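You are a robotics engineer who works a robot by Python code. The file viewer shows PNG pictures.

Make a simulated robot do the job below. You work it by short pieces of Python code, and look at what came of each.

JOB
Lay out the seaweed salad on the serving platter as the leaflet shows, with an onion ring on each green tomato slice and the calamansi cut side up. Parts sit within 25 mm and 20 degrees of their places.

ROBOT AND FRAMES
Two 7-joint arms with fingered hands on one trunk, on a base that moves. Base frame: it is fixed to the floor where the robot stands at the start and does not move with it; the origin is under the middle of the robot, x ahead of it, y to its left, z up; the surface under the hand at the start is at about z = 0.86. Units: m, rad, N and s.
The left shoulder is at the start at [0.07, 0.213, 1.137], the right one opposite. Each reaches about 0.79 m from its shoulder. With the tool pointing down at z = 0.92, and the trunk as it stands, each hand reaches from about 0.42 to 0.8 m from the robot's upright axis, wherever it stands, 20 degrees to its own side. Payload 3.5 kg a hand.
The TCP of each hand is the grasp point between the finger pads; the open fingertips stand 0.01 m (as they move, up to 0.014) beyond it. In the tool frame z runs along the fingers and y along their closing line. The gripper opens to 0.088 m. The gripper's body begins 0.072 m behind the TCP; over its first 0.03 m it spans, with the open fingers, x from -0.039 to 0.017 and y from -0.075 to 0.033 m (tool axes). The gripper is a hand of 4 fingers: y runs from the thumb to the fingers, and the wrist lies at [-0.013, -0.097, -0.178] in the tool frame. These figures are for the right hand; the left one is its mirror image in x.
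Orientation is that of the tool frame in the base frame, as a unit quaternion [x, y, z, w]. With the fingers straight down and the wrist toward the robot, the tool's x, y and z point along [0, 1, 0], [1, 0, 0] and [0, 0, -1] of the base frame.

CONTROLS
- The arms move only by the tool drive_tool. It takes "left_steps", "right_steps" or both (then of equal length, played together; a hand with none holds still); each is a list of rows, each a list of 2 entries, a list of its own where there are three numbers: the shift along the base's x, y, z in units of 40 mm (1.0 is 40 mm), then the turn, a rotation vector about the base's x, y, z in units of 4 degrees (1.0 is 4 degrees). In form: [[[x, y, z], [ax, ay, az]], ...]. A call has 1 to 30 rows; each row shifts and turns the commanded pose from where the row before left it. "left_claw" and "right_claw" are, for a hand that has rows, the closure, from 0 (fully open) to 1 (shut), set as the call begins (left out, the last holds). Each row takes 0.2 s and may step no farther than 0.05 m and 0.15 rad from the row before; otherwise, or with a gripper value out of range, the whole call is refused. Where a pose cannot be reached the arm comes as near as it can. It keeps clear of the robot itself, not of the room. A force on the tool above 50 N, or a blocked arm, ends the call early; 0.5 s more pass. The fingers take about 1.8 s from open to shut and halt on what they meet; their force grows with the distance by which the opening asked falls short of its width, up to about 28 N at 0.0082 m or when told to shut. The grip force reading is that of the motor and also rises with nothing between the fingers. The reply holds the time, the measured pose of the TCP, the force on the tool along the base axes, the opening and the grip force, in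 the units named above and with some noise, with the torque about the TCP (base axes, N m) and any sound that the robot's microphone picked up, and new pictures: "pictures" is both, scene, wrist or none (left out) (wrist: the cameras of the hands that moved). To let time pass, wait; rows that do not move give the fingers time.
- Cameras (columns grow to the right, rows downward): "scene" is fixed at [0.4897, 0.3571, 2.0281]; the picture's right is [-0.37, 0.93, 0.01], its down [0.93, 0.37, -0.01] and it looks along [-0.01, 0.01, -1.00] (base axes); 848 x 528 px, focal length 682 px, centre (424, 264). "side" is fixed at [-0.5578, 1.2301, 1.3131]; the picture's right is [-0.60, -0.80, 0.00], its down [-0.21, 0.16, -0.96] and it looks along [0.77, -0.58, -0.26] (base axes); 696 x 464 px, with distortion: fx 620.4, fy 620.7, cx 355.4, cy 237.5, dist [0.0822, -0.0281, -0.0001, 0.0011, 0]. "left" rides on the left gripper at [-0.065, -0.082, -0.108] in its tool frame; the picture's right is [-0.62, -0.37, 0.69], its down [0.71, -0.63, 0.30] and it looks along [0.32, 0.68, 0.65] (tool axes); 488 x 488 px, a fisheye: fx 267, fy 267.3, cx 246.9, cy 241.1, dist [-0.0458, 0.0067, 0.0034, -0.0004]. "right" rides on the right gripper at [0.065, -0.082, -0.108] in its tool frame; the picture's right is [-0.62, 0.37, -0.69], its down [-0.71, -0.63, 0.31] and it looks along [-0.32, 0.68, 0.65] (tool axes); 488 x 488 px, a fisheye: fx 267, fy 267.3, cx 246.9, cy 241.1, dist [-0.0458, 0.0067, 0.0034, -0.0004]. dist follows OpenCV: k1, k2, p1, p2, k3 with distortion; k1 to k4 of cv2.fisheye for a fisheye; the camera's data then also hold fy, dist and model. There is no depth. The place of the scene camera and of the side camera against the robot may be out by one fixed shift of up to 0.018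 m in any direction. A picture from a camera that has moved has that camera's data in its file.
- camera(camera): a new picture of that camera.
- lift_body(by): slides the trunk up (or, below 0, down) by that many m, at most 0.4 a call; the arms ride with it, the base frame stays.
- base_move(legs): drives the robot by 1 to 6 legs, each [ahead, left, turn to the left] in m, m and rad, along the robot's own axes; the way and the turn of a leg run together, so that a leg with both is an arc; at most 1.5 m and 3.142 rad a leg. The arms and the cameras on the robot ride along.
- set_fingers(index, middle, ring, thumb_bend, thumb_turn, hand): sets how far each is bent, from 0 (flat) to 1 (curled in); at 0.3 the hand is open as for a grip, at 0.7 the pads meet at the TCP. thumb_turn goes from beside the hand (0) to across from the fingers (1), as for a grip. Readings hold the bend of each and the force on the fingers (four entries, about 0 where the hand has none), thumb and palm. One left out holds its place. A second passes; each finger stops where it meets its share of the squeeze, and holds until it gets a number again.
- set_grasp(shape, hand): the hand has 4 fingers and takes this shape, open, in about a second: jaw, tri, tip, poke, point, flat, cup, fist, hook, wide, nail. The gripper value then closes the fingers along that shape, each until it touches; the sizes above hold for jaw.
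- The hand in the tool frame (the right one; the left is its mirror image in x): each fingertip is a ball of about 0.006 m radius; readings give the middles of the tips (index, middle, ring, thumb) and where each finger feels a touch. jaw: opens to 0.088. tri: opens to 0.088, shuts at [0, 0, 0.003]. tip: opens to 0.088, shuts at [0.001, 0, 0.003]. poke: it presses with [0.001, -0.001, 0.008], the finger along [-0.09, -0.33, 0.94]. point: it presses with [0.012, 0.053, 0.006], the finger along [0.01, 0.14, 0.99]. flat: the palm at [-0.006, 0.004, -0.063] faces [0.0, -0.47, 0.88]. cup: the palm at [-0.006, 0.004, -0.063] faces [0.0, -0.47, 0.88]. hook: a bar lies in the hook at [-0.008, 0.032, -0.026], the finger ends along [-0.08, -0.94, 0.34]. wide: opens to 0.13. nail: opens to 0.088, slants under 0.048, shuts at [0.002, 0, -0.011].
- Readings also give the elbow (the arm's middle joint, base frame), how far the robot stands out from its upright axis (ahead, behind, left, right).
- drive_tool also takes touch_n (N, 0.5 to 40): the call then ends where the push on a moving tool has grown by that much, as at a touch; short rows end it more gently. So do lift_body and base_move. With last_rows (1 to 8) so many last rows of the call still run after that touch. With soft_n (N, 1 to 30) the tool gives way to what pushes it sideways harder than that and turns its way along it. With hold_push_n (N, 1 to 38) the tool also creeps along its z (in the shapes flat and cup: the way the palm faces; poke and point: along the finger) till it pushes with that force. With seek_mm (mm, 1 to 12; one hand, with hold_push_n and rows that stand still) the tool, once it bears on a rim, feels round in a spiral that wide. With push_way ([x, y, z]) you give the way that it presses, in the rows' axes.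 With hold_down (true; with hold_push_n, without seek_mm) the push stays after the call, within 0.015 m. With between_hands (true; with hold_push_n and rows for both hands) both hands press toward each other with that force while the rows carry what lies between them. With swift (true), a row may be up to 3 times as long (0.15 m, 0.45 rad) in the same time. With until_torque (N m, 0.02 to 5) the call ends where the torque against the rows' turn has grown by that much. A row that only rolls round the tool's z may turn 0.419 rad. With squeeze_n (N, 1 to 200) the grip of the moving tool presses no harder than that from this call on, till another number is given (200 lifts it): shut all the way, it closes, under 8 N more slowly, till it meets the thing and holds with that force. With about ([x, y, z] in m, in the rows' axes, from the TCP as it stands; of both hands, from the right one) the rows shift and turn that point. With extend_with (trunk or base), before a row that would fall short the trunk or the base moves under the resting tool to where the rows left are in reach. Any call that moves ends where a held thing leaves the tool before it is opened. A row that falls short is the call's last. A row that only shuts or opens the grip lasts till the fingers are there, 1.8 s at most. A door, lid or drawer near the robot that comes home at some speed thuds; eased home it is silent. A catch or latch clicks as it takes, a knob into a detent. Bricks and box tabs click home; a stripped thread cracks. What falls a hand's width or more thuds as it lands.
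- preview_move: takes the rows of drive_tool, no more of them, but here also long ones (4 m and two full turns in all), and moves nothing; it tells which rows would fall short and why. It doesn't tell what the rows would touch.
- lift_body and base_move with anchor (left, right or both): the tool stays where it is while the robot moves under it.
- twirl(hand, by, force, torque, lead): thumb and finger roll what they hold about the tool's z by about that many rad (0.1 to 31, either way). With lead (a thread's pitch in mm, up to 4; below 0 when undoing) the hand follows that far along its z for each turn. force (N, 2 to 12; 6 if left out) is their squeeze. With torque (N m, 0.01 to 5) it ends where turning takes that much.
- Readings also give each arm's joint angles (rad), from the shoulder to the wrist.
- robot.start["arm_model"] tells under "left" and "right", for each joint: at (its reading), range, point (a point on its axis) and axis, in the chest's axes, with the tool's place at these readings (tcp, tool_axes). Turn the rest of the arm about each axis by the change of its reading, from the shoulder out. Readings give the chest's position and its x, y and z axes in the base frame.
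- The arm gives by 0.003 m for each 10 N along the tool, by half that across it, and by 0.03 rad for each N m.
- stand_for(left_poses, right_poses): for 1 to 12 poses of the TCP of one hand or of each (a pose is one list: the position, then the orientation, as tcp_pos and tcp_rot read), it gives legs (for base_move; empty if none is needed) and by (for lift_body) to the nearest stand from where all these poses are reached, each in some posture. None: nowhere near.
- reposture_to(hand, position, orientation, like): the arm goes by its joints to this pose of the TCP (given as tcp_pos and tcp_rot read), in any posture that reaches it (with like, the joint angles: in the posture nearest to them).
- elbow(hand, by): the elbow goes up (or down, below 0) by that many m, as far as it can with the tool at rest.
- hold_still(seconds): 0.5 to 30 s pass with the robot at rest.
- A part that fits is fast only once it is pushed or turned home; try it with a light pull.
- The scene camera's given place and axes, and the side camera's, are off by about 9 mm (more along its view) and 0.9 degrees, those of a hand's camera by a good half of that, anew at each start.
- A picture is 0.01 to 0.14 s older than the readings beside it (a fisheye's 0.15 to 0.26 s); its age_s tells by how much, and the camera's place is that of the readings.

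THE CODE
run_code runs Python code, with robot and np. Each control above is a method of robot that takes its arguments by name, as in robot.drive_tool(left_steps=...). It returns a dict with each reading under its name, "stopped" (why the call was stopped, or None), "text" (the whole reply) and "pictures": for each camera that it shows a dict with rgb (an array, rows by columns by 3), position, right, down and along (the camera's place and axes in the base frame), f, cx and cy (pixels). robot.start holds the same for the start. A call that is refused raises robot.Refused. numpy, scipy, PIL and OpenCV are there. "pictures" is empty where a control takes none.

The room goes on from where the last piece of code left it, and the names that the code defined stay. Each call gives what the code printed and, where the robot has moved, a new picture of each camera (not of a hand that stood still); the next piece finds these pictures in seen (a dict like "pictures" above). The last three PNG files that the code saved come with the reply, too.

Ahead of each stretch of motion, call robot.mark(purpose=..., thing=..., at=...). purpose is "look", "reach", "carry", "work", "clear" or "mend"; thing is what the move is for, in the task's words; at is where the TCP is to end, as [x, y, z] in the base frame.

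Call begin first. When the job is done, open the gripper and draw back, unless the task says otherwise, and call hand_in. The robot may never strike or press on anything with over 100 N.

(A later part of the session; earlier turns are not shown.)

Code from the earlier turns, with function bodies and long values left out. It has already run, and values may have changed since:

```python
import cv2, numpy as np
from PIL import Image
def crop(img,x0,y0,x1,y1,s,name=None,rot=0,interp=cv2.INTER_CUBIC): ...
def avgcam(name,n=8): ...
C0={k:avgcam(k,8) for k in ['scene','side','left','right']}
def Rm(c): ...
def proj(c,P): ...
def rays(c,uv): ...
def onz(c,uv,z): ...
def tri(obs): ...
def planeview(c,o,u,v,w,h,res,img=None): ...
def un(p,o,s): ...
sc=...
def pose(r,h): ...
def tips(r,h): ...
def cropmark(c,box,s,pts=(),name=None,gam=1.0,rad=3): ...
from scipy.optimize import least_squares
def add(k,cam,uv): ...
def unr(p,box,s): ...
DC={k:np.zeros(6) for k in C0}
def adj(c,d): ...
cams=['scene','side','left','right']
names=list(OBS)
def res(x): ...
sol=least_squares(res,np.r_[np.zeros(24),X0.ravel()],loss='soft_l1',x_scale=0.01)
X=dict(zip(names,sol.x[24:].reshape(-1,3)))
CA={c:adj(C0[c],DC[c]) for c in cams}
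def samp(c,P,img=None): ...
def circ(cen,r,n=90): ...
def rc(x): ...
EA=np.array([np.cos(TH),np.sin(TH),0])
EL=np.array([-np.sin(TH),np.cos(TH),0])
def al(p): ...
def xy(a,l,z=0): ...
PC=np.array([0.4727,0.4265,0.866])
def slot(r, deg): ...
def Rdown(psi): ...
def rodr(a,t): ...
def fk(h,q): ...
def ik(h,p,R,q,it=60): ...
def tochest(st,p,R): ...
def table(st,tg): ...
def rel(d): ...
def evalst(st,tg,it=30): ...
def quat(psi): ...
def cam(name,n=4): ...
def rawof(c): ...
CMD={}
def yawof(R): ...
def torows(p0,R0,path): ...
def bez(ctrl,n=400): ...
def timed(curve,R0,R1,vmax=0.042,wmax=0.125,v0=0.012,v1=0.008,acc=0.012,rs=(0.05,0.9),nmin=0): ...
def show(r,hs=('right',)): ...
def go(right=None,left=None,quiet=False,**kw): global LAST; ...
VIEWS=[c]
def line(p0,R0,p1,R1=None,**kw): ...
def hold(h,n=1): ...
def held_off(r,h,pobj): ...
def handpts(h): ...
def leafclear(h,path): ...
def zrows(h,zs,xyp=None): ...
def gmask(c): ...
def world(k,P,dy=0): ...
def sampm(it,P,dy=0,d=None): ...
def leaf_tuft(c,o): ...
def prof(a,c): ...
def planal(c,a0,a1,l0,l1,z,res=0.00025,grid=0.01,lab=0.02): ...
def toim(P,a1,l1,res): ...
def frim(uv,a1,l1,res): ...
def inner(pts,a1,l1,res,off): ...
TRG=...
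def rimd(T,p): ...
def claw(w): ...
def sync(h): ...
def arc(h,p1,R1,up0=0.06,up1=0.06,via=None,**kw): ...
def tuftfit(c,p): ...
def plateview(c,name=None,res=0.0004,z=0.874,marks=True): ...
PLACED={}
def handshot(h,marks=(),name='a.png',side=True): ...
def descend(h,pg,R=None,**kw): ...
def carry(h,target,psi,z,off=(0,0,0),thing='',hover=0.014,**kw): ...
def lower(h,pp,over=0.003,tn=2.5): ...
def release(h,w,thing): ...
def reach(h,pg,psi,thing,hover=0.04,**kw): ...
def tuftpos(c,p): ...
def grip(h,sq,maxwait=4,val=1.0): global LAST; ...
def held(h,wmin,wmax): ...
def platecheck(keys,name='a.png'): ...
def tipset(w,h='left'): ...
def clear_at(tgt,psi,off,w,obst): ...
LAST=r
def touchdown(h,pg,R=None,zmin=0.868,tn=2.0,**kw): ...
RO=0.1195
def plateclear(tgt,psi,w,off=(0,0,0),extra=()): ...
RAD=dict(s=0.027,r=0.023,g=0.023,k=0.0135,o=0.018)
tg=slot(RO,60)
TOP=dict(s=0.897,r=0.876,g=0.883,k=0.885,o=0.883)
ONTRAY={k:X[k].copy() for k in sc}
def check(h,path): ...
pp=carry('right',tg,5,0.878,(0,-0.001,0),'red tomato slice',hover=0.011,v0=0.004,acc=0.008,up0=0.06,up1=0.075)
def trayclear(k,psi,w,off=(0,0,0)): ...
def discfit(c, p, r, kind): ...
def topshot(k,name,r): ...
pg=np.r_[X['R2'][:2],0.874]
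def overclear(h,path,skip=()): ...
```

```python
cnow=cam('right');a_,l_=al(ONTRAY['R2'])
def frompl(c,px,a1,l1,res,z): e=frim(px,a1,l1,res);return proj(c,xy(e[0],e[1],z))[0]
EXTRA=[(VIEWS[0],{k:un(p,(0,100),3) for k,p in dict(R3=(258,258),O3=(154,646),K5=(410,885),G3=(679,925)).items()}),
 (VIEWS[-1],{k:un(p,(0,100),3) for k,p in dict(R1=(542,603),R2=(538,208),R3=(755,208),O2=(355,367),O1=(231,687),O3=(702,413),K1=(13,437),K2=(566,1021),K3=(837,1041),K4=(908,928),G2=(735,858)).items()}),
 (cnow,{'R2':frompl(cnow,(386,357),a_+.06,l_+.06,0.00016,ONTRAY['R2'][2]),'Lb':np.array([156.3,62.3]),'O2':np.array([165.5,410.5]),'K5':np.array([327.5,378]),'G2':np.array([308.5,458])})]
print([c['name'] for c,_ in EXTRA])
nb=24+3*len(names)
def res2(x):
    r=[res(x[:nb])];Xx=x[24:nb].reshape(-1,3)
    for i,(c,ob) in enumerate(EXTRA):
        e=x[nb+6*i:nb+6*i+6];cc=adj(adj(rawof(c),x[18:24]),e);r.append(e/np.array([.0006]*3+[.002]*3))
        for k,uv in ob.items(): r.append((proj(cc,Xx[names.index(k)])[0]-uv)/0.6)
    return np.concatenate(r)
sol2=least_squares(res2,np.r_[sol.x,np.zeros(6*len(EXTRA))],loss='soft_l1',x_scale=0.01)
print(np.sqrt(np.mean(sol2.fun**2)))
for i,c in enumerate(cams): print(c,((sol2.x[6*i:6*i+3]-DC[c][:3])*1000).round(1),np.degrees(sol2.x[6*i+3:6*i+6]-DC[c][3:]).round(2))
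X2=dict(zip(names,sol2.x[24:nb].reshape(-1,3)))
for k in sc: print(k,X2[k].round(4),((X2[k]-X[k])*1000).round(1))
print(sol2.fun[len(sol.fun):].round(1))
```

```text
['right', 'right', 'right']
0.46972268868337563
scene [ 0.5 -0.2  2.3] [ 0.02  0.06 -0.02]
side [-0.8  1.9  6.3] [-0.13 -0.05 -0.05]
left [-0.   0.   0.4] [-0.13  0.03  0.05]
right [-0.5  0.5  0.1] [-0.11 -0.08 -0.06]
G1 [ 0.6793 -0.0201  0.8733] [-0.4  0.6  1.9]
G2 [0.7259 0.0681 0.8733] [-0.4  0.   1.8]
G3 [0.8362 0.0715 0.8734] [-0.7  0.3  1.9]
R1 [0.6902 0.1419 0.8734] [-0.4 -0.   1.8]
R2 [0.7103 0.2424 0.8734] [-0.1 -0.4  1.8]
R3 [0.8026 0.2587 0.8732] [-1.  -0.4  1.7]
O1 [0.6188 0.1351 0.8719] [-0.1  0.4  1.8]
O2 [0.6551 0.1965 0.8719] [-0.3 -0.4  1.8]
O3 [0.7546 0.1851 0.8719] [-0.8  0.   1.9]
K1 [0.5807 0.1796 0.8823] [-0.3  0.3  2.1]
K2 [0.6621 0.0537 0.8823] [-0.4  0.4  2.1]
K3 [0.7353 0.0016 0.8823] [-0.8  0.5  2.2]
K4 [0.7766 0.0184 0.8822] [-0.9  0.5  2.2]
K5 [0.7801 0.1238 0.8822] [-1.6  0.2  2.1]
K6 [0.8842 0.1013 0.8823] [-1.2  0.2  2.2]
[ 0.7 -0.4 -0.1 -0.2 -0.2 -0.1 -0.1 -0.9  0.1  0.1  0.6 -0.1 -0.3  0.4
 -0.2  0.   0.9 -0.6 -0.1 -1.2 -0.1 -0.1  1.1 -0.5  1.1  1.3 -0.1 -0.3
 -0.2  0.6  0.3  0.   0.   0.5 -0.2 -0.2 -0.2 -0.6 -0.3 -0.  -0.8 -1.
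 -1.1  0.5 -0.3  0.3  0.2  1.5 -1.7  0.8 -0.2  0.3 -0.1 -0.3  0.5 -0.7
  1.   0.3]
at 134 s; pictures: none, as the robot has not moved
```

```python
old=CA['scene']
for i,c in enumerate(cams): DC[c]=sol2.x[6*i:6*i+6].copy()
CA={c:adj(C0[c],DC[c]) for c in cams}
def remap(p,dz=0.0015): return onz(CA['scene'],proj(old,p),p[2]+dz)[0]
pcn=remap(np.r_[PC[:2],0.878]);print('plate centre shift',(pcn-PC)[:2]*1000);PC=np.r_[pcn[:2],0.8675]
for k in PLACED: PLACED[k]=remap(PLACED[k])
for k in sc: X[k]=X2[k]
for k in ONTRAY: ONTRAY[k]=X2[k].copy()
def pick(k,pg,sq,wmin,wmax,zmin=0.870,name='a.png',**kw):
    touchdown('right',pg,zmin=zmin,**kw);grip('right',sq)
    c=handshot('right',[],name,side=False);assert held('right',wmin,wmax);return ONTRAY.pop(k)
def holdoff():
    t=np.array(LAST['right_fingertips']);return np.array([0,((t[0,1]+t[1,1])/2+t[3,1])/2+0.0005,0])
pg=ONTRAY['R2']+0.001*EA-0.0005*EL
pick('R2',pg,3,0.03,0.048)
tg=slot(RO,300)
pp=carry('right',tg,25,0.878,holdoff(),'red tomato slice',hover=0.011,v0=0.004,acc=0.008,up0=0.06,up1=0.05,via=[xy(0.72,-0.02,0.95),xy(0.67,0.08,0.95)])
c=handshot('right',[],'b.png')
```

```text
plate centre shift [ 0.35512778 -0.81609826]
down [0.7108 0.2425 0.8743] dxy [-0.6  0.2] F [-0.1, -0.3, 0.1] ff [0.0, 0.3, 0.1, 0.0, 0.0, 0.0] w 0.0548 stopped in row 8 (ri tip z [0.8716 0.8713 0.9215 0.8717]
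R t 137.5 p [0.7106 0.2422 0.8742] al [ 0.749 -0.044] yaw 3.1 tilt 0.1 F [0.1, 1.0, 1.0] w 0.04 gf 2.9 ff [1.3, 0.7, 0.0, 0.1, 2.9, 0.1] stop None
   tips [[0.0069, 0.0253, 0.0031], [-0.0073, 0.0257, 0.0027], [-0.0217, -0.0042, -0.0513], [0.0002, -0.0273, 0.0021]] elbow [ 0.48 -0.19] 1.248 q [2.122, 0.632, 0.517, 1.684, 0.565, 0.234, -0.412]
   waits 0 touch [[0.0065, 0.02, 0.0031], [-0.0063, 0.02, 0.0021], None, [0.0015, -0.0241, 0.0047]]
rows 11 leaf 0.036 over (0.0212, 's270', 10) zmax 0.942 every row is in reach
  err mm [-1.3  0.7  0.5] deg [-0.06  0.15 -0.38]
R t 139.9 p [0.5665 0.3534 0.8895] al [0.658 0.113] yaw 24.6 tilt 0.2 F [0.4, -0.1, 0.0] w 0.0383 gf 2.8 ff [1.1, 0.9, 0.1, 0.1, 2.1, 0.0] stop None
   tips [[0.0069, 0.0253, 0.0031], [-0.0073, 0.0257, 0.0027], [-0.0217, -0.0042, -0.0513], [0.0002, -0.0257, 0.0018]] elbow [ 0.49 -0.12] 1.2746 q [2.147, 0.384, 0.677, 1.918, 0.579, 0.307, -0.349]
   touch [[0.0072, 0.02, 0.0033], [-0.0058, 0.0204, 0.0025], None, [0.0004, -0.0217, 0.0039]]
at 140 s; pictures: scene, right, side, a.png, b.png
```

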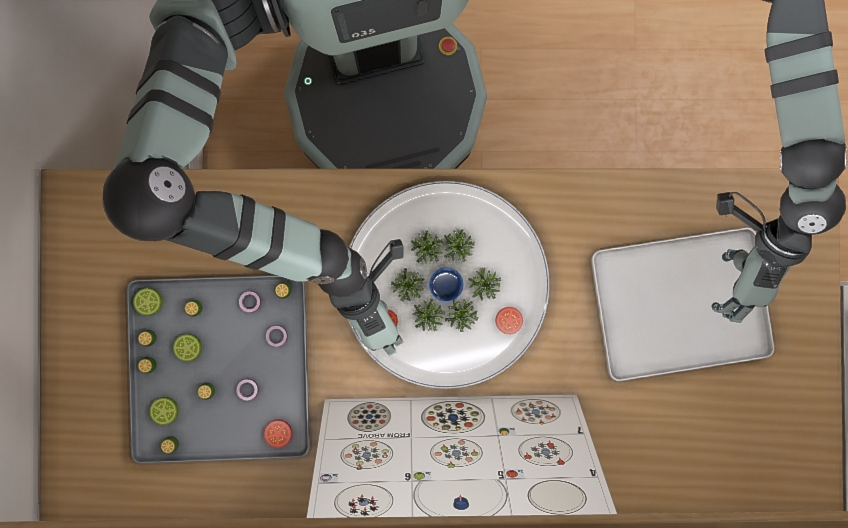

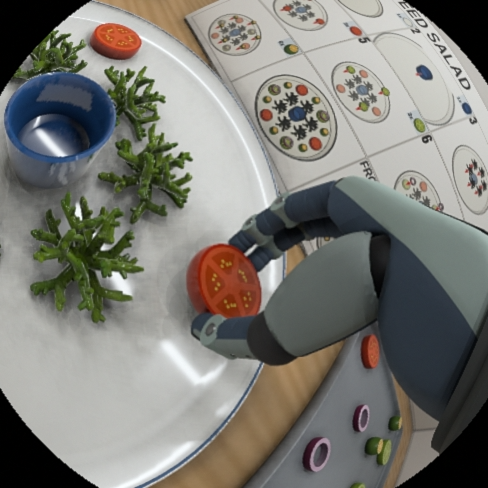

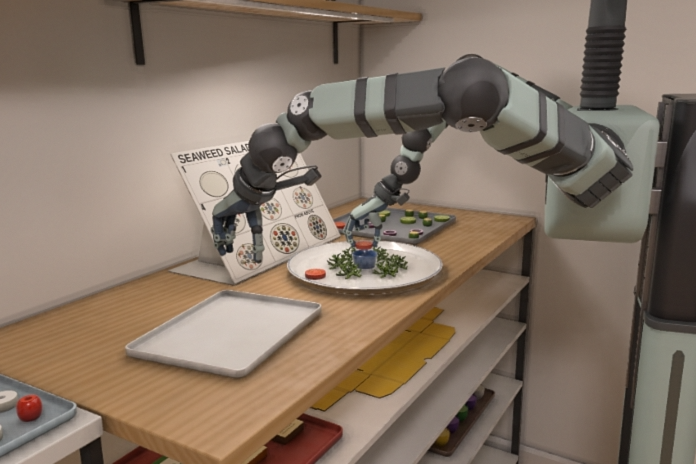

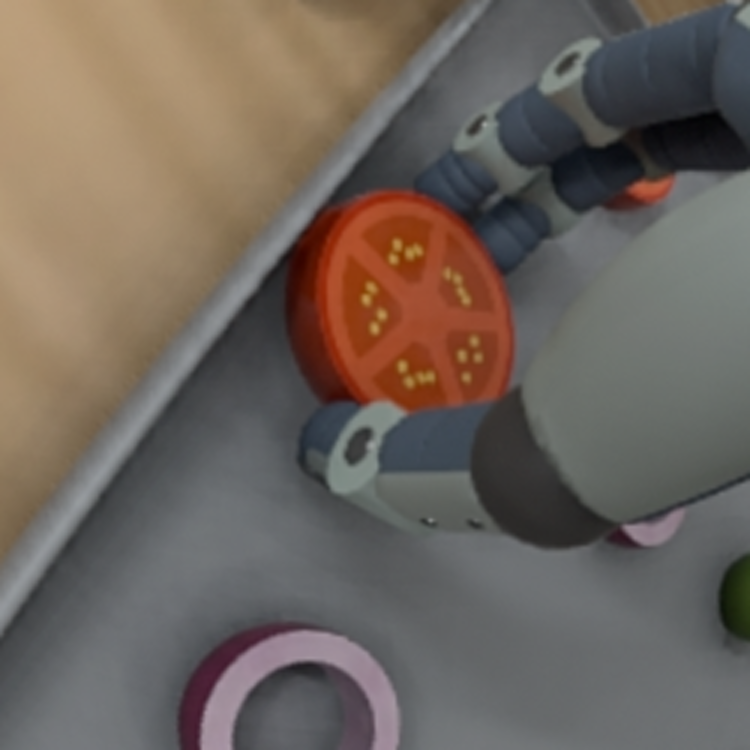

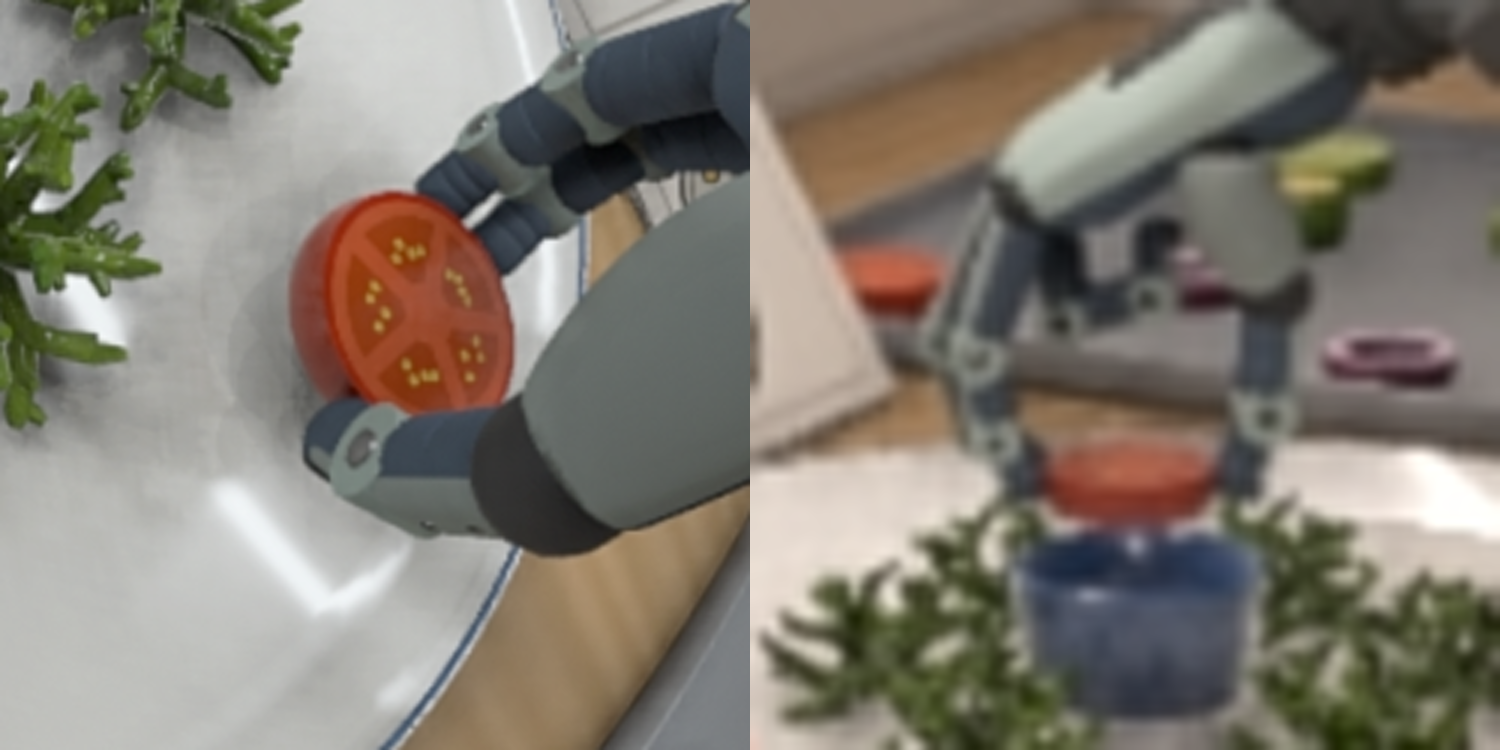

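```python
lower('right',pp,tn=2);release('right',0.055,'red tomato slice')
PLACED['r300']=tg+[0,0,0.009]
pg=np.r_[ONTRAY['R3'][:2],0.874]
reach('right',pg,57,'red tomato slice',hover=0.024,up0=0.07,up1=0.04,via=[xy(0.66,0.02,0.95),xy(0.78,-0.12,0.95)])
topshot('R3','a.png',0.0228);plateview(cam('scene'),'b.png');
```

```text
lowered [0.5686 0.3536 0.8779] dxy [ 0.8  0.9 -0.1] F [0.3, -0.5, 0.5] ff [1.4, 0.8, 0.0, 0.0, 2.2, 0.0] w 0.0355 stopped in row 4 (ri
released w 0.0547 ff [0.0, 0.0, 0.0, 0.1, 0.0, 0.0] [0.5686 0.3536 0.878 ]
rows 13 leaf 0.027 over (0.0028, 'r300', 0) zmax 0.944 every row is in reach
  err mm [-0.  -1.7  0.2] deg [0.03 0.34 0.13]
R t 146.3 p [0.8026 0.257  0.8982] al [ 0.84  -0.065] yaw 57.1 tilt 0.3 F [0.4, 1.3, -0.1] w 0.0549 gf 0.0 ff [0.0, 0.0, 0.1, 0.0, 0.0, 0.1] stop None
   tips [[0.0083, 0.0328, 0.0031], [-0.0068, 0.0323, 0.0026], [-0.0213, -0.006, -0.0475], [0.0002, -0.034, 0.0026]] elbow [ 0.52 -0.17] 1.1728 q [1.784, 0.555, 0.532, 0.714, 0.033, -0.855, -1.288]
at 146 s; pictures: scene, right, side, a.png, b.png
```

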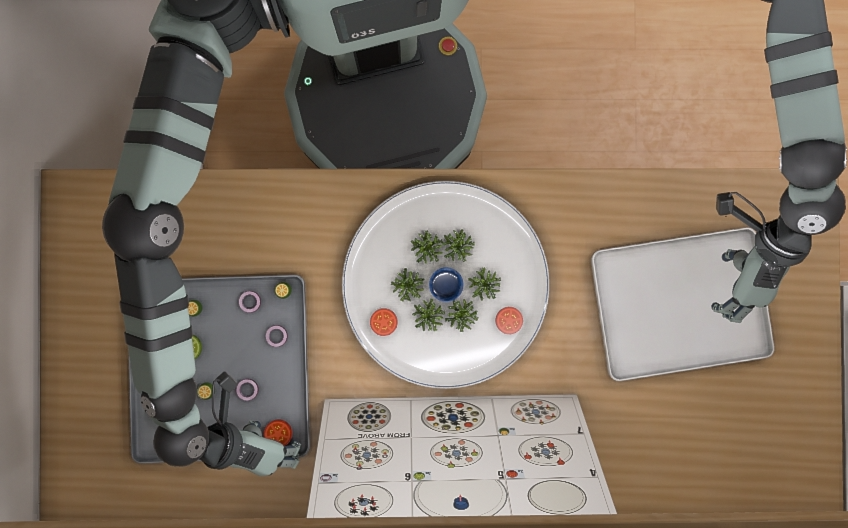

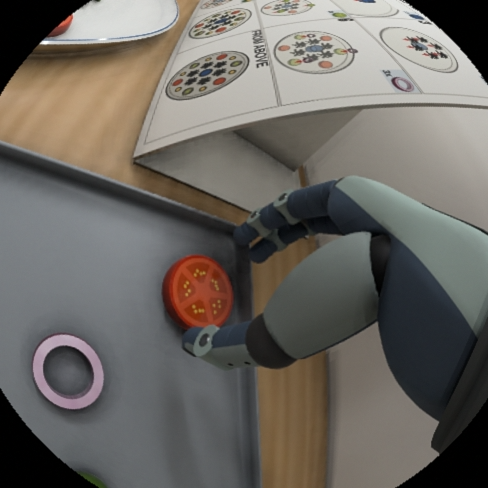

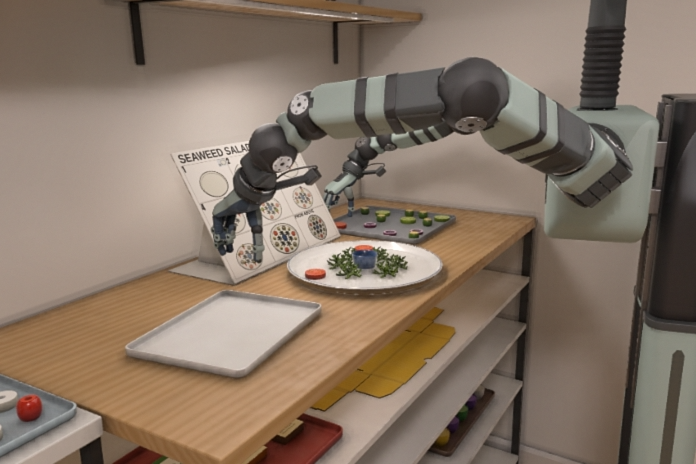

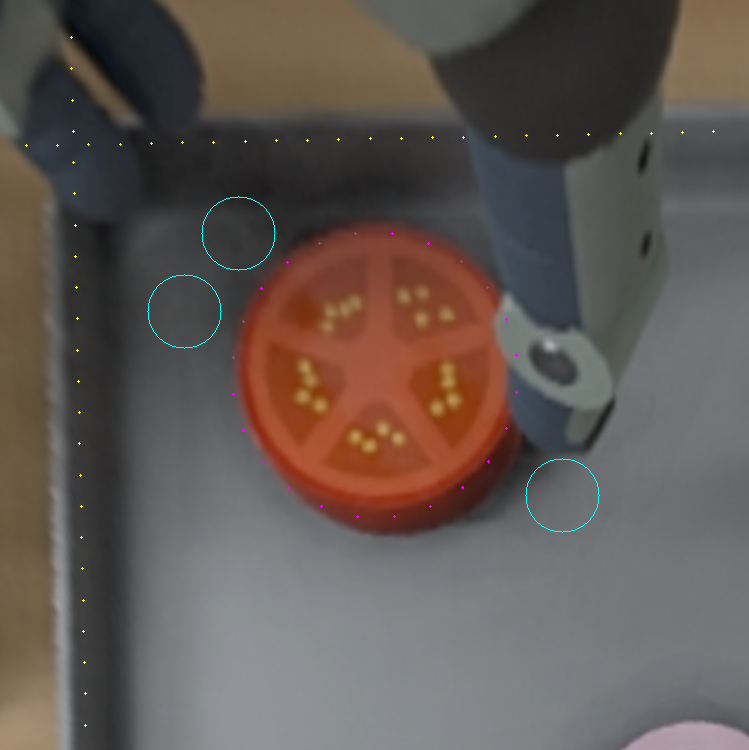

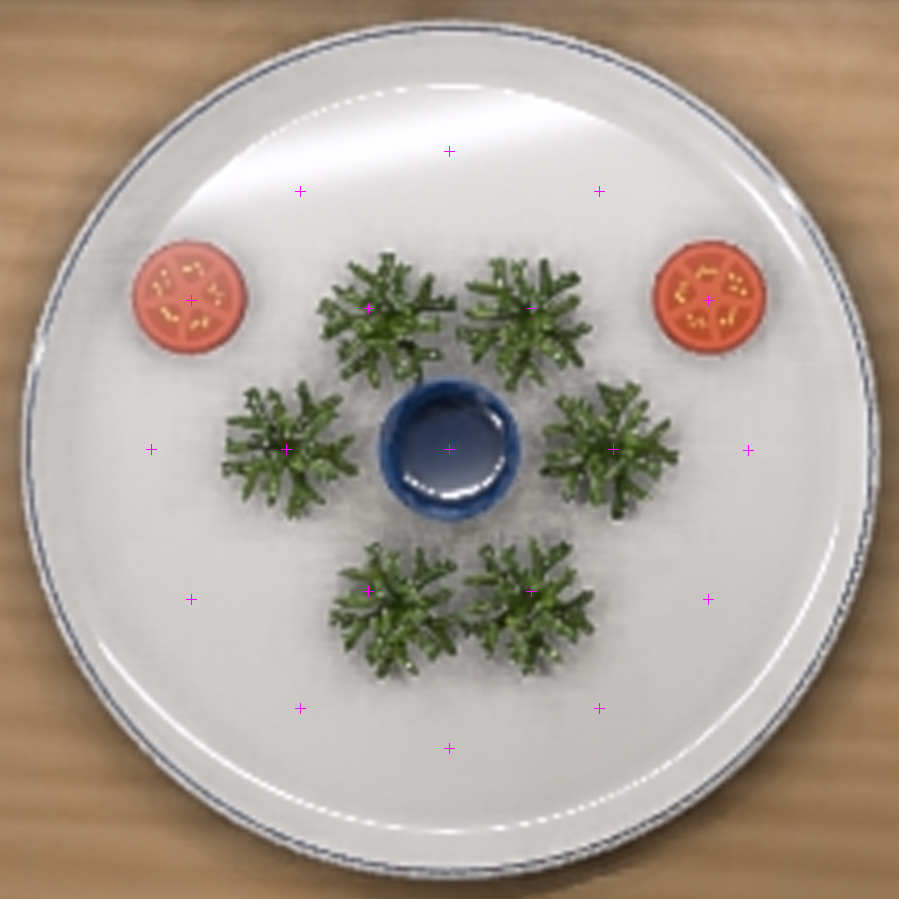

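```python
pg=ONTRAY['R3']+0.001*EA-0.0003*EL
pick('R3',pg,3,0.03,0.048)
tg=slot(0.1205,180)
print(plateclear(tg,78,0.055))
pp=carry('right',tg,78,0.878,holdoff(),'red tomato slice',hover=0.011,v0=0.004,acc=0.008,up0=0.06,up1=0.055,via=[xy(0.78,-0.13,0.95),xy(0.62,-0.04,0.96),xy(0.49,0.13,0.96)])
c=handshot('right',[],'b.png')
```

```text
down [0.8034 0.2588 0.8742] dxy [-0.3  0. ] F [-0.1, -0.4, 0.5] ff [0.0, 0.4, 0.0, 0.0, 0.0, 0.1] w 0.0552 stopped in row 9 (ri tip z [0.8711 0.8716 0.9216 0.8716]
R t 150.1 p [0.8035 0.2587 0.8742] al [ 0.842 -0.064] yaw 57.1 tilt 0.2 F [-0.6, -1.0, 1.3] w 0.0384 gf 3.5 ff [1.5, 1.6, 0.0, 0.1, 2.4, 0.1] stop None
   tips [[0.0071, 0.0245, 0.003], [-0.007, 0.0243, 0.0028], [-0.0209, -0.0064, -0.0499], [-0.0007, -0.027, 0.0019]] elbow [ 0.52 -0.16] 1.1526 q [1.702, 0.538, 0.555, 0.646, 0.002, -0.853, -1.285]
   waits 0 touch [[0.0056, 0.0203, 0.0044], [-0.0083, 0.0202, 0.0056], None, [0.0005, -0.0222, 0.0027]]
(78, 10.2, 's150', 132)
rows 19 leaf 0.031 over (0.0075, 's150', 16) zmax 0.952 every row is in reach
  err mm [ 0.9  1.8 -0.9] deg [ 0.02 -0.23 -0.1 ]
R t 155.1 p [0.3622 0.3827 0.8881] al [0.48  0.217] yaw 77.9 tilt 0.2 F [0.0, 0.1, 0.9] w 0.0359 gf 2.9 ff [1.1, 1.2, 0.0, 0.0, 2.5, 0.0] stop None
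   tips [[0.0072, 0.0232, 0.0041], [-0.0068, 0.0231, 0.0027], [-0.0209, -0.0045, -0.0516], [0.0014, -0.0263, 0.0017]] elbow [ 0.48 -0.07] 1.2971 q [2.201, 0.197, 0.709, 2.178, 0.161, 0.237, -0.932]
   touch [[0.0063, 0.0185, 0.004], [-0.0064, 0.018, 0.0042], None, [0.0018, -0.0211, 0.0032]]
at 155 s; pictures: scene, right, side, a.png, b.png
```

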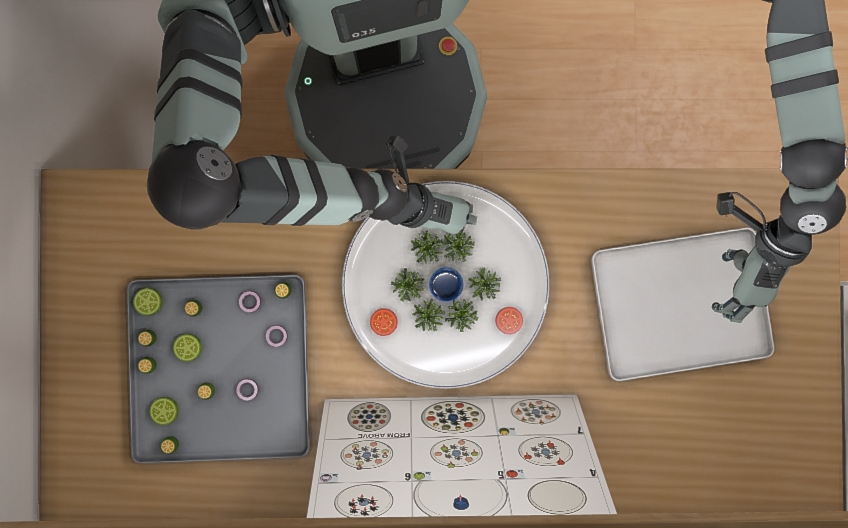

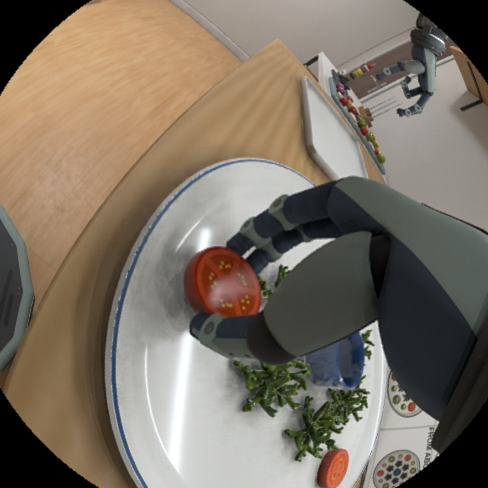

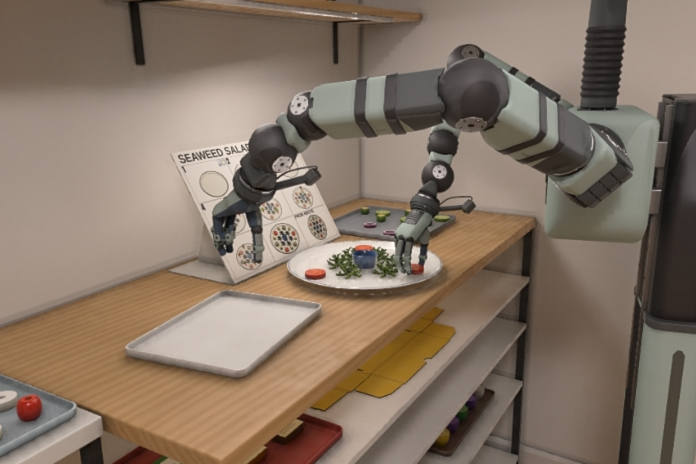

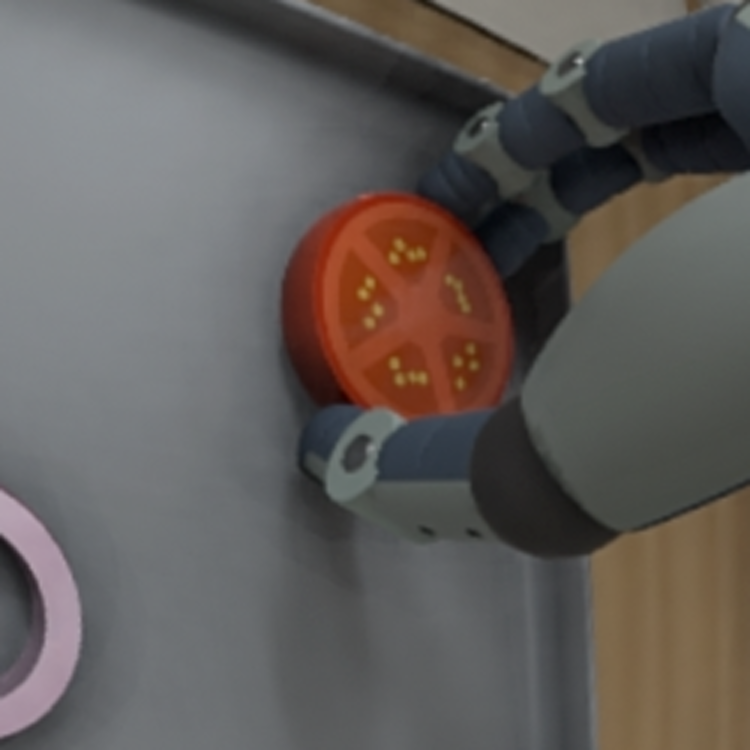

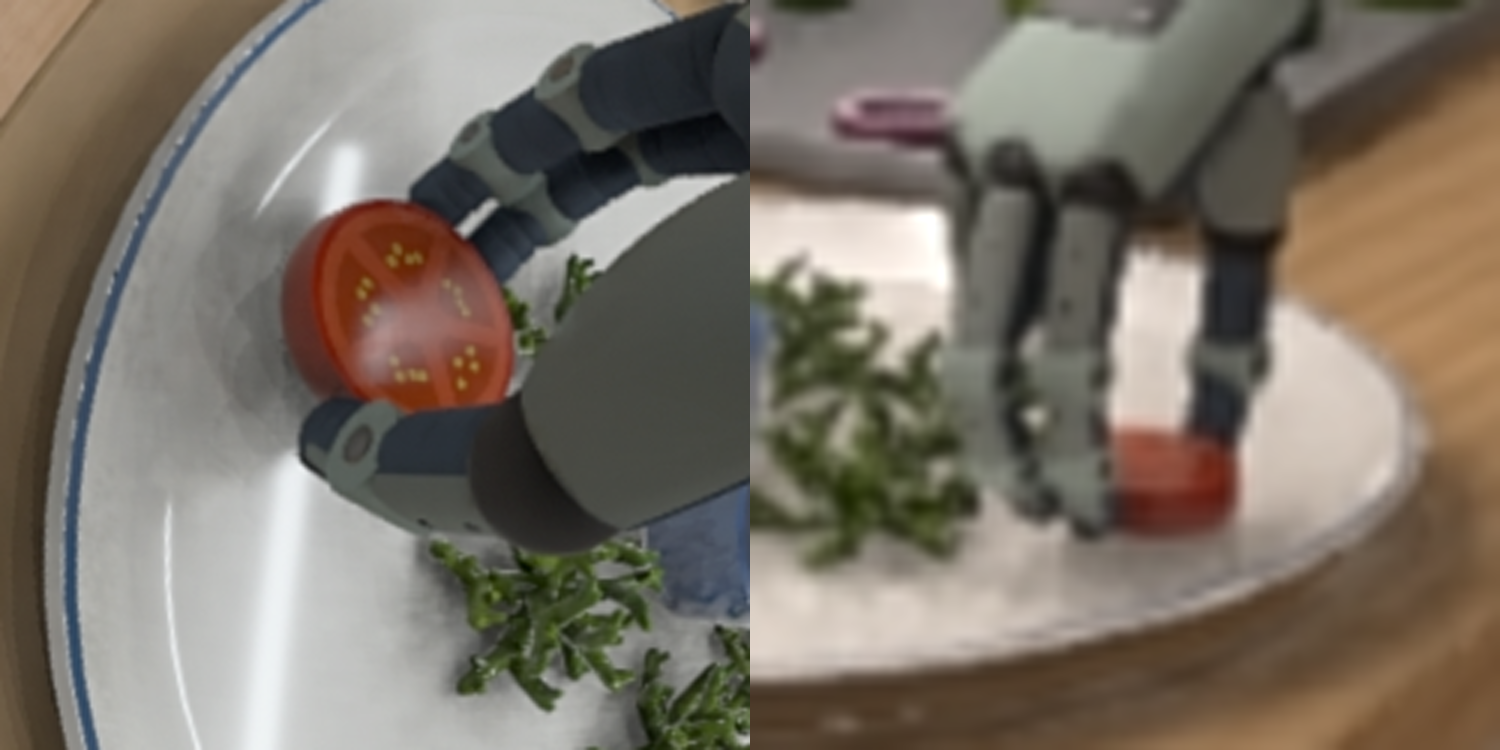

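```python
lower('right',pp,tn=2);release('right',0.055,'red tomato slice')
PLACED['r180']=tg+[0,0,0.009]
pg=np.r_[ONTRAY['G2'][:2],0.874]
reach('right',pg,18,'green tomato slice',hover=0.024,up0=0.07,up1=0.045)
topshot('G2','c.png',0.0228);plateview(cam('scene'),'b.png');
```

```text
lowered [0.3605 0.3803 0.8778] dxy [-0.8 -0.6 -0.2] F [0.3, 0.7, 0.6] ff [1.2, 1.2, 0.0, 0.0, 2.4, 0.1] w 0.0359 stopped in row 5 (ri
released w 0.0549 ff [0.0, 0.0, 0.1, 0.0, 0.0, 0.1] [0.3623 0.3797 0.878 ]
rows 19 leaf 0.149 over (0.0024, 's150', 2) zmax 0.943 every row is in reach
  err mm [-0.9  0.9 -0.7] deg [ 0.1  -0.05  0.11]
R t 163.2 p [0.725  0.069  0.8973] al [ 0.697 -0.21 ] yaw 18.1 tilt 0.1 F [0.5, -0.4, 0.6] w 0.0548 gf 0.0 ff [0.1, 0.1, 0.0, 0.0, 0.0, 0.0] stop None
   tips [[0.0063, 0.0347, 0.0027], [-0.0068, 0.0334, 0.0027], [-0.0208, -0.0066, -0.0466], [0.0, -0.034, 0.0029]] elbow [ 0.38 -0.32] 1.2511 q [2.665, 1.066, -0.054, 1.784, 0.309, -0.047, -1.094]
at 163 s; pictures: scene, right, side, c.png, b.png
```

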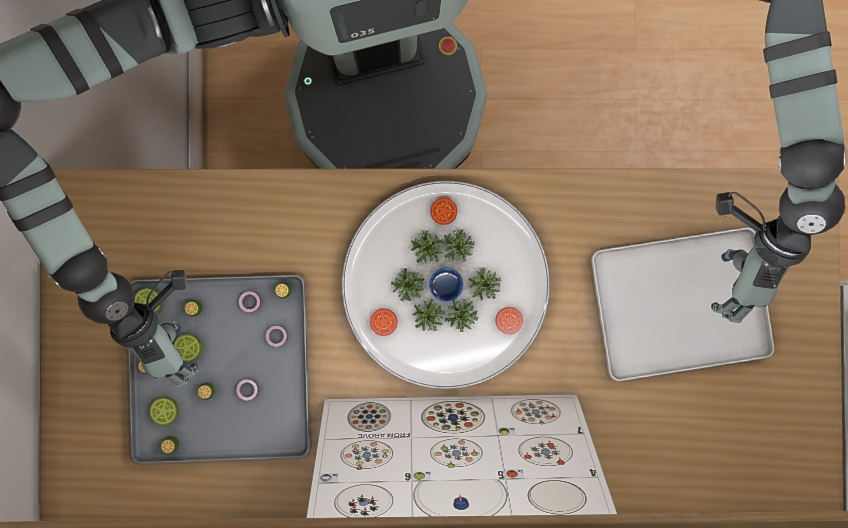

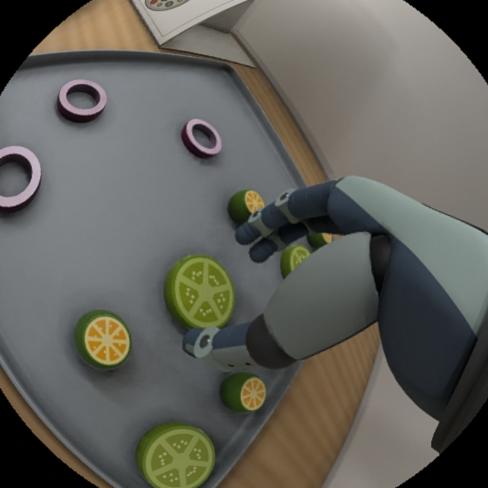

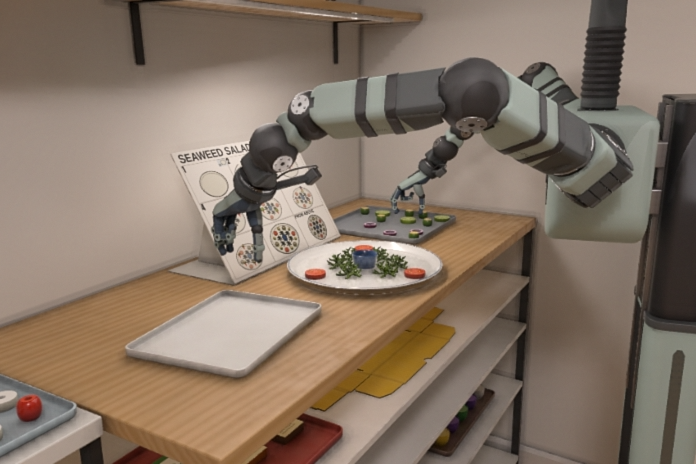

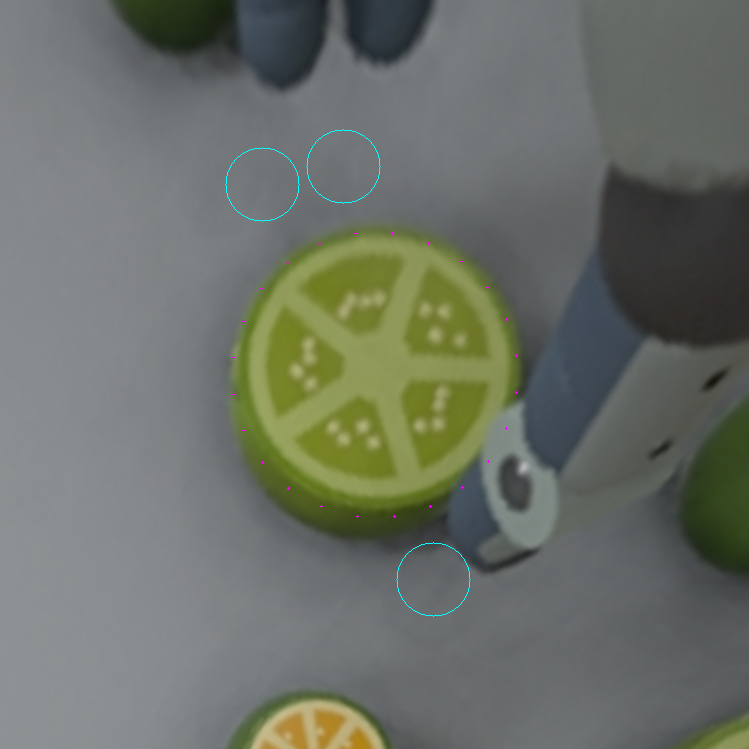

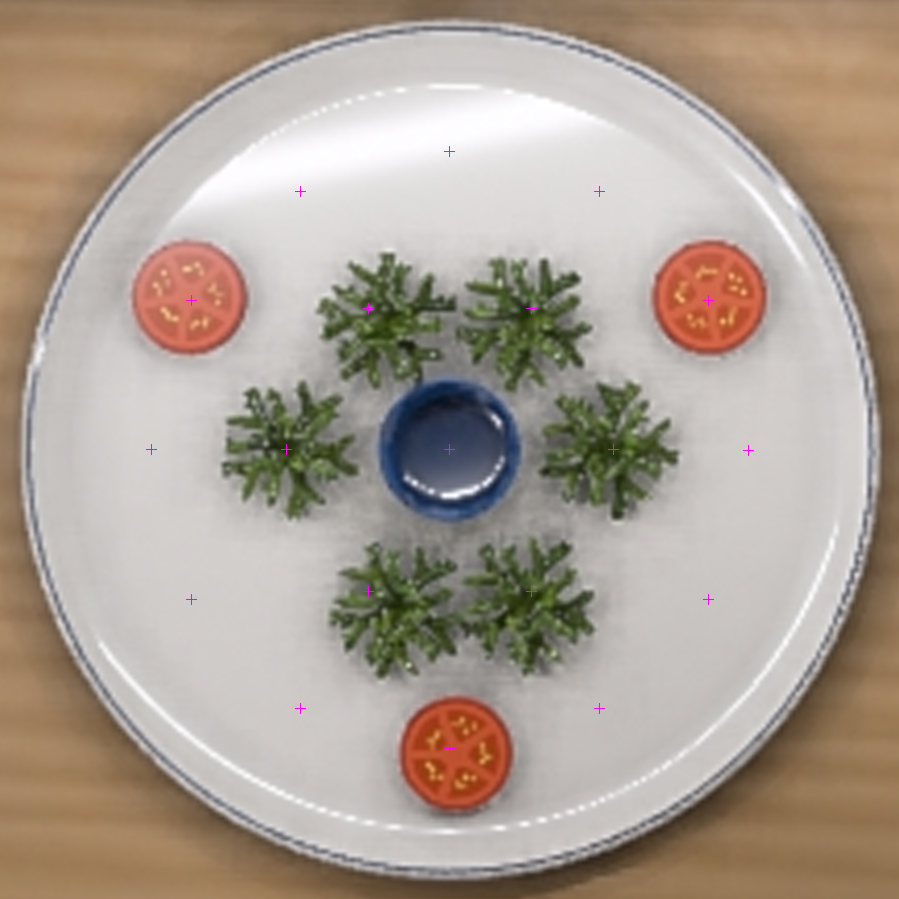

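```python
pg=ONTRAY['G2']+0.001*EA-0.0003*EL
pick('G2',pg,3,0.03,0.048)
tg=slot(RO,240)
print(plateclear(tg,10,0.055))
pp=carry('right',tg,10,0.878,holdoff(),'green tomato slice',hover=0.011,v0=0.004,acc=0.008,up0=0.06,up1=0.05)
c=handshot('right',[],'b.png')
assert held('right',0.028,0.048)
lower('right',pp,tn=2);release('right',0.055,'green tomato slice')
PLACED['g240']=tg+[0,0,0.009]
sync('right')
for psi in (35,45,55):
    path=arc('right',np.r_[ONTRAY['G3'][:2],0.874],Rdown(rel(psi)),up0=0.07,up1=0.07);print(trayclear('G3',psi,0.055),robot.preview_move(right_steps=torows(*CMD['right'],path))['text'].split('\n')[0][:150])
```

```text
down [0.7267 0.0687 0.8747] dxy [-0.2  0.5] F [0.2, -0.2, 1.5] ff [0.0, 1.2, 0.0, 0.1, 0.1, 0.1] w 0.0548 stopped in row 8 (ri tip z [0.8721 0.8707 0.9212 0.8717]
R t 166.7 p [0.7263 0.068  0.8741] al [ 0.698 -0.211] yaw 18.1 tilt 0.2 F [0.3, -0.8, 1.2] w 0.039 gf 2.9 ff [2.9, 1.0, 0.0, 0.0, 2.5, 0.0] stop None
   tips [[0.007, 0.0247, 0.0039], [-0.0069, 0.024, 0.003], [-0.0212, -0.006, -0.0473], [0.0, -0.0277, 0.0023]] elbow [ 0.39 -0.32] 1.2396 q [2.566, 1.08, -0.026, 1.756, 0.253, -0.021, -1.112]
   waits 0 touch [[0.0091, 0.0233, 0.0075], [-0.0078, 0.0196, 0.0046], None, [0.001, -0.0235, 0.0033]]
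(10, 7.4, 's270', 143)
rows 15 leaf 0.143 over (0.0132, 's270', 14) zmax 0.935 every row is in reach
  err mm [ 0.5 -0.  -0.9] deg [0.   0.   0.06]
R t 170.8 p [0.4583 0.3079 0.8881] al [0.541 0.112] yaw 10.1 tilt 0.0 F [-0.2, 0.1, 0.5] w 0.0379 gf 2.9 ff [1.1, 0.6, 0.0, 0.0, 1.7, 0.0] stop None
   tips [[0.0073, 0.0239, 0.0029], [-0.0069, 0.024, 0.003], [-0.0213, -0.0054, -0.0498], [-0.0003, -0.0267, 0.0015]] elbow [ 0.45 -0.01] 1.3313 q [2.347, -0.021, 0.658, 2.33, 0.778, 0.445, 0.579]
   touch [[0.0066, 0.019, 0.0034], [-0.006, 0.0188, 0.0033], None, [0.0013, -0.0211, 0.0035]]
lowered [0.4572 0.3066 0.877 ] dxy [-0.6 -1.3 -1. ] F [0.4, 0.0, 1.0] ff [1.0, 0.8, 0.1, 0.0, 1.9, 0.0] w 0.0379 stopped in row 5 (ri
released w 0.0538 ff [0.1, 0.0, 0.0, 0.1, 0.0, 0.0] [0.4572 0.3066 0.8772]
(35, 5.1, 'K6') every row is in reach
(45, 9.1, 'K6') every row is in reach
(55, 14.3, 'K6') every row is in reach
at 174 s; pictures: scene, right, side, a.png, b.png
```

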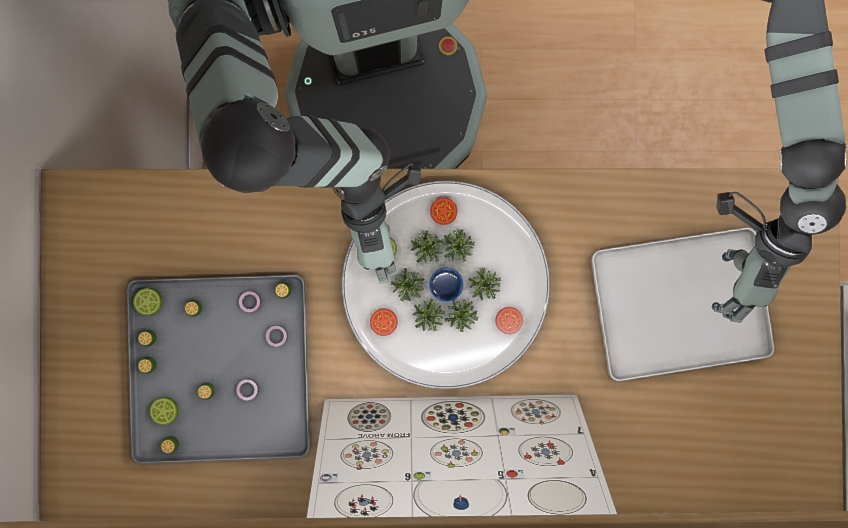

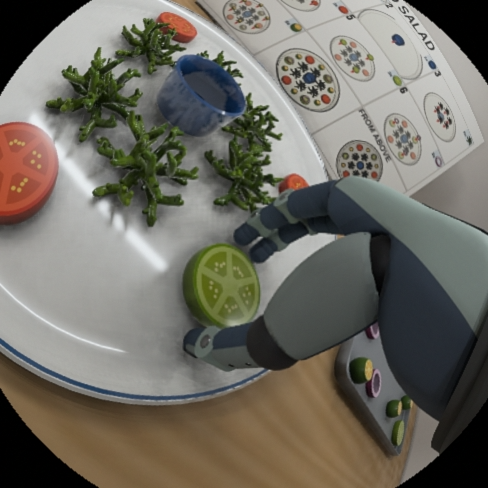

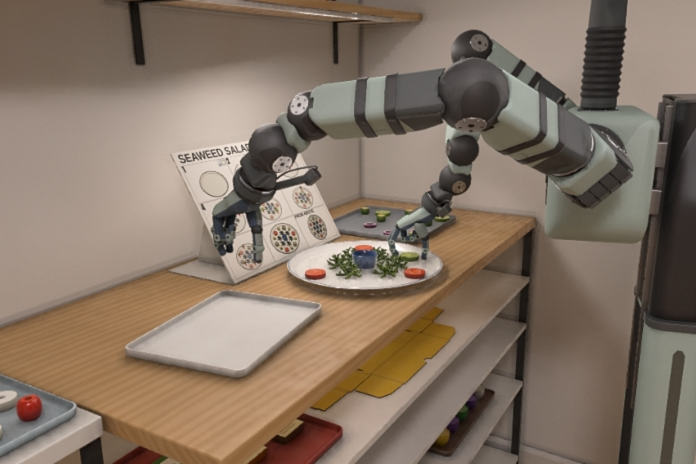

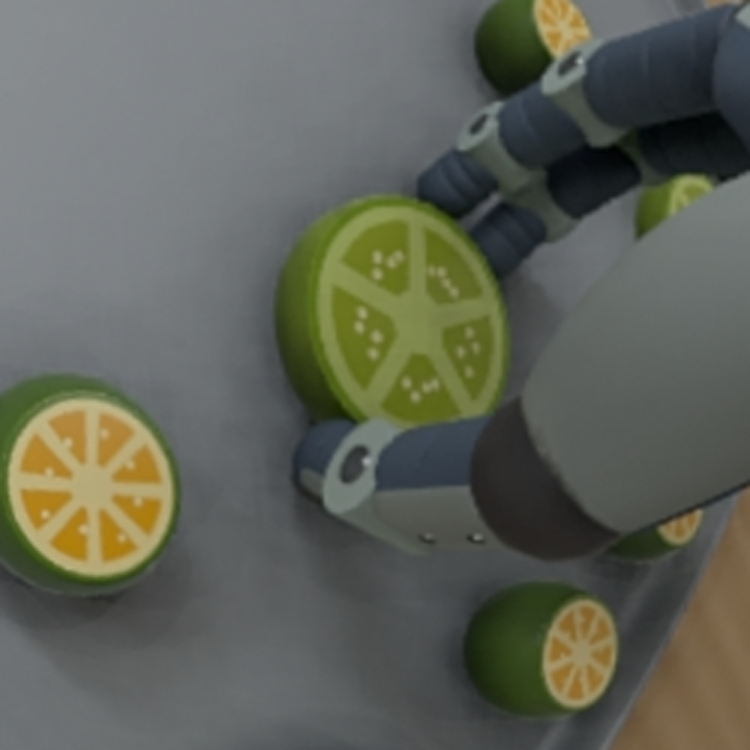

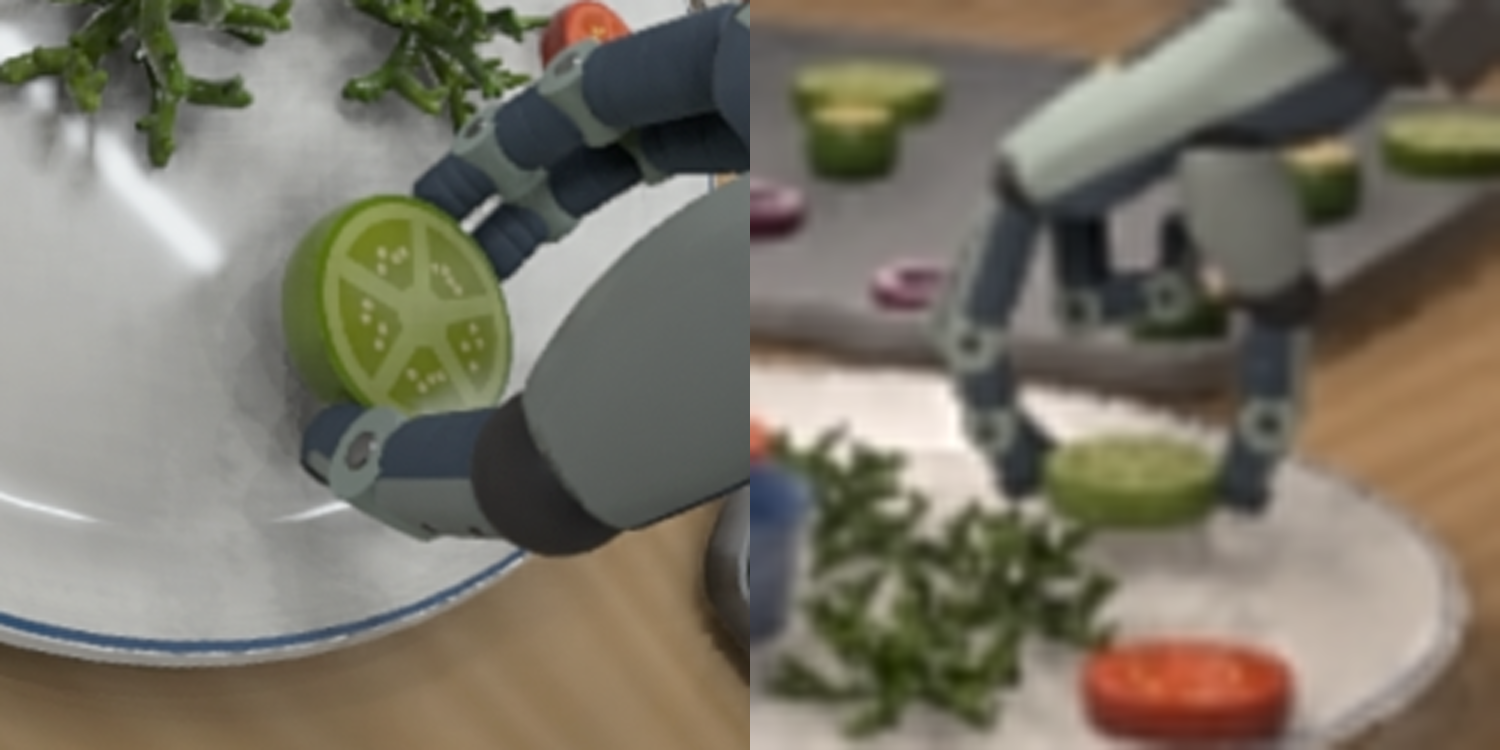

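```python
pg=np.r_[ONTRAY['G3'][:2],0.874]
reach('right',pg,46,'green tomato slice',hover=0.026,up0=0.07,up1=0.045)
topshot('G3','c.png',0.0228);plateview(cam('scene'),'b.png');
```

```text
rows 17 leaf 0.114 over (0.0025, 'g240', 1) zmax 0.943 every row is in reach
  err mm [1.2 1.2 0.1] deg [0.   0.   0.01]
R t 178.4 p [0.8374 0.0727 0.9001] al [ 0.803 -0.249] yaw 46.0 tilt 0.0 F [-0.2, -0.5, -0.1] w 0.0538 gf 0.1 ff [0.1, 0.0, 0.1, 0.0, 0.1, 0.0] stop None
   tips [[0.0076, 0.0323, 0.0031], [-0.007, 0.0325, 0.0031], [-0.0211, -0.0059, -0.047], [-0.0004, -0.0337, 0.0026]] elbow [ 0.47 -0.26] 1.1785 q [1.908, 0.876, 0.328, 0.78, -0.093, -0.894, -1.293]
at 178 s; pictures: scene, right, side, c.png, b.png
```

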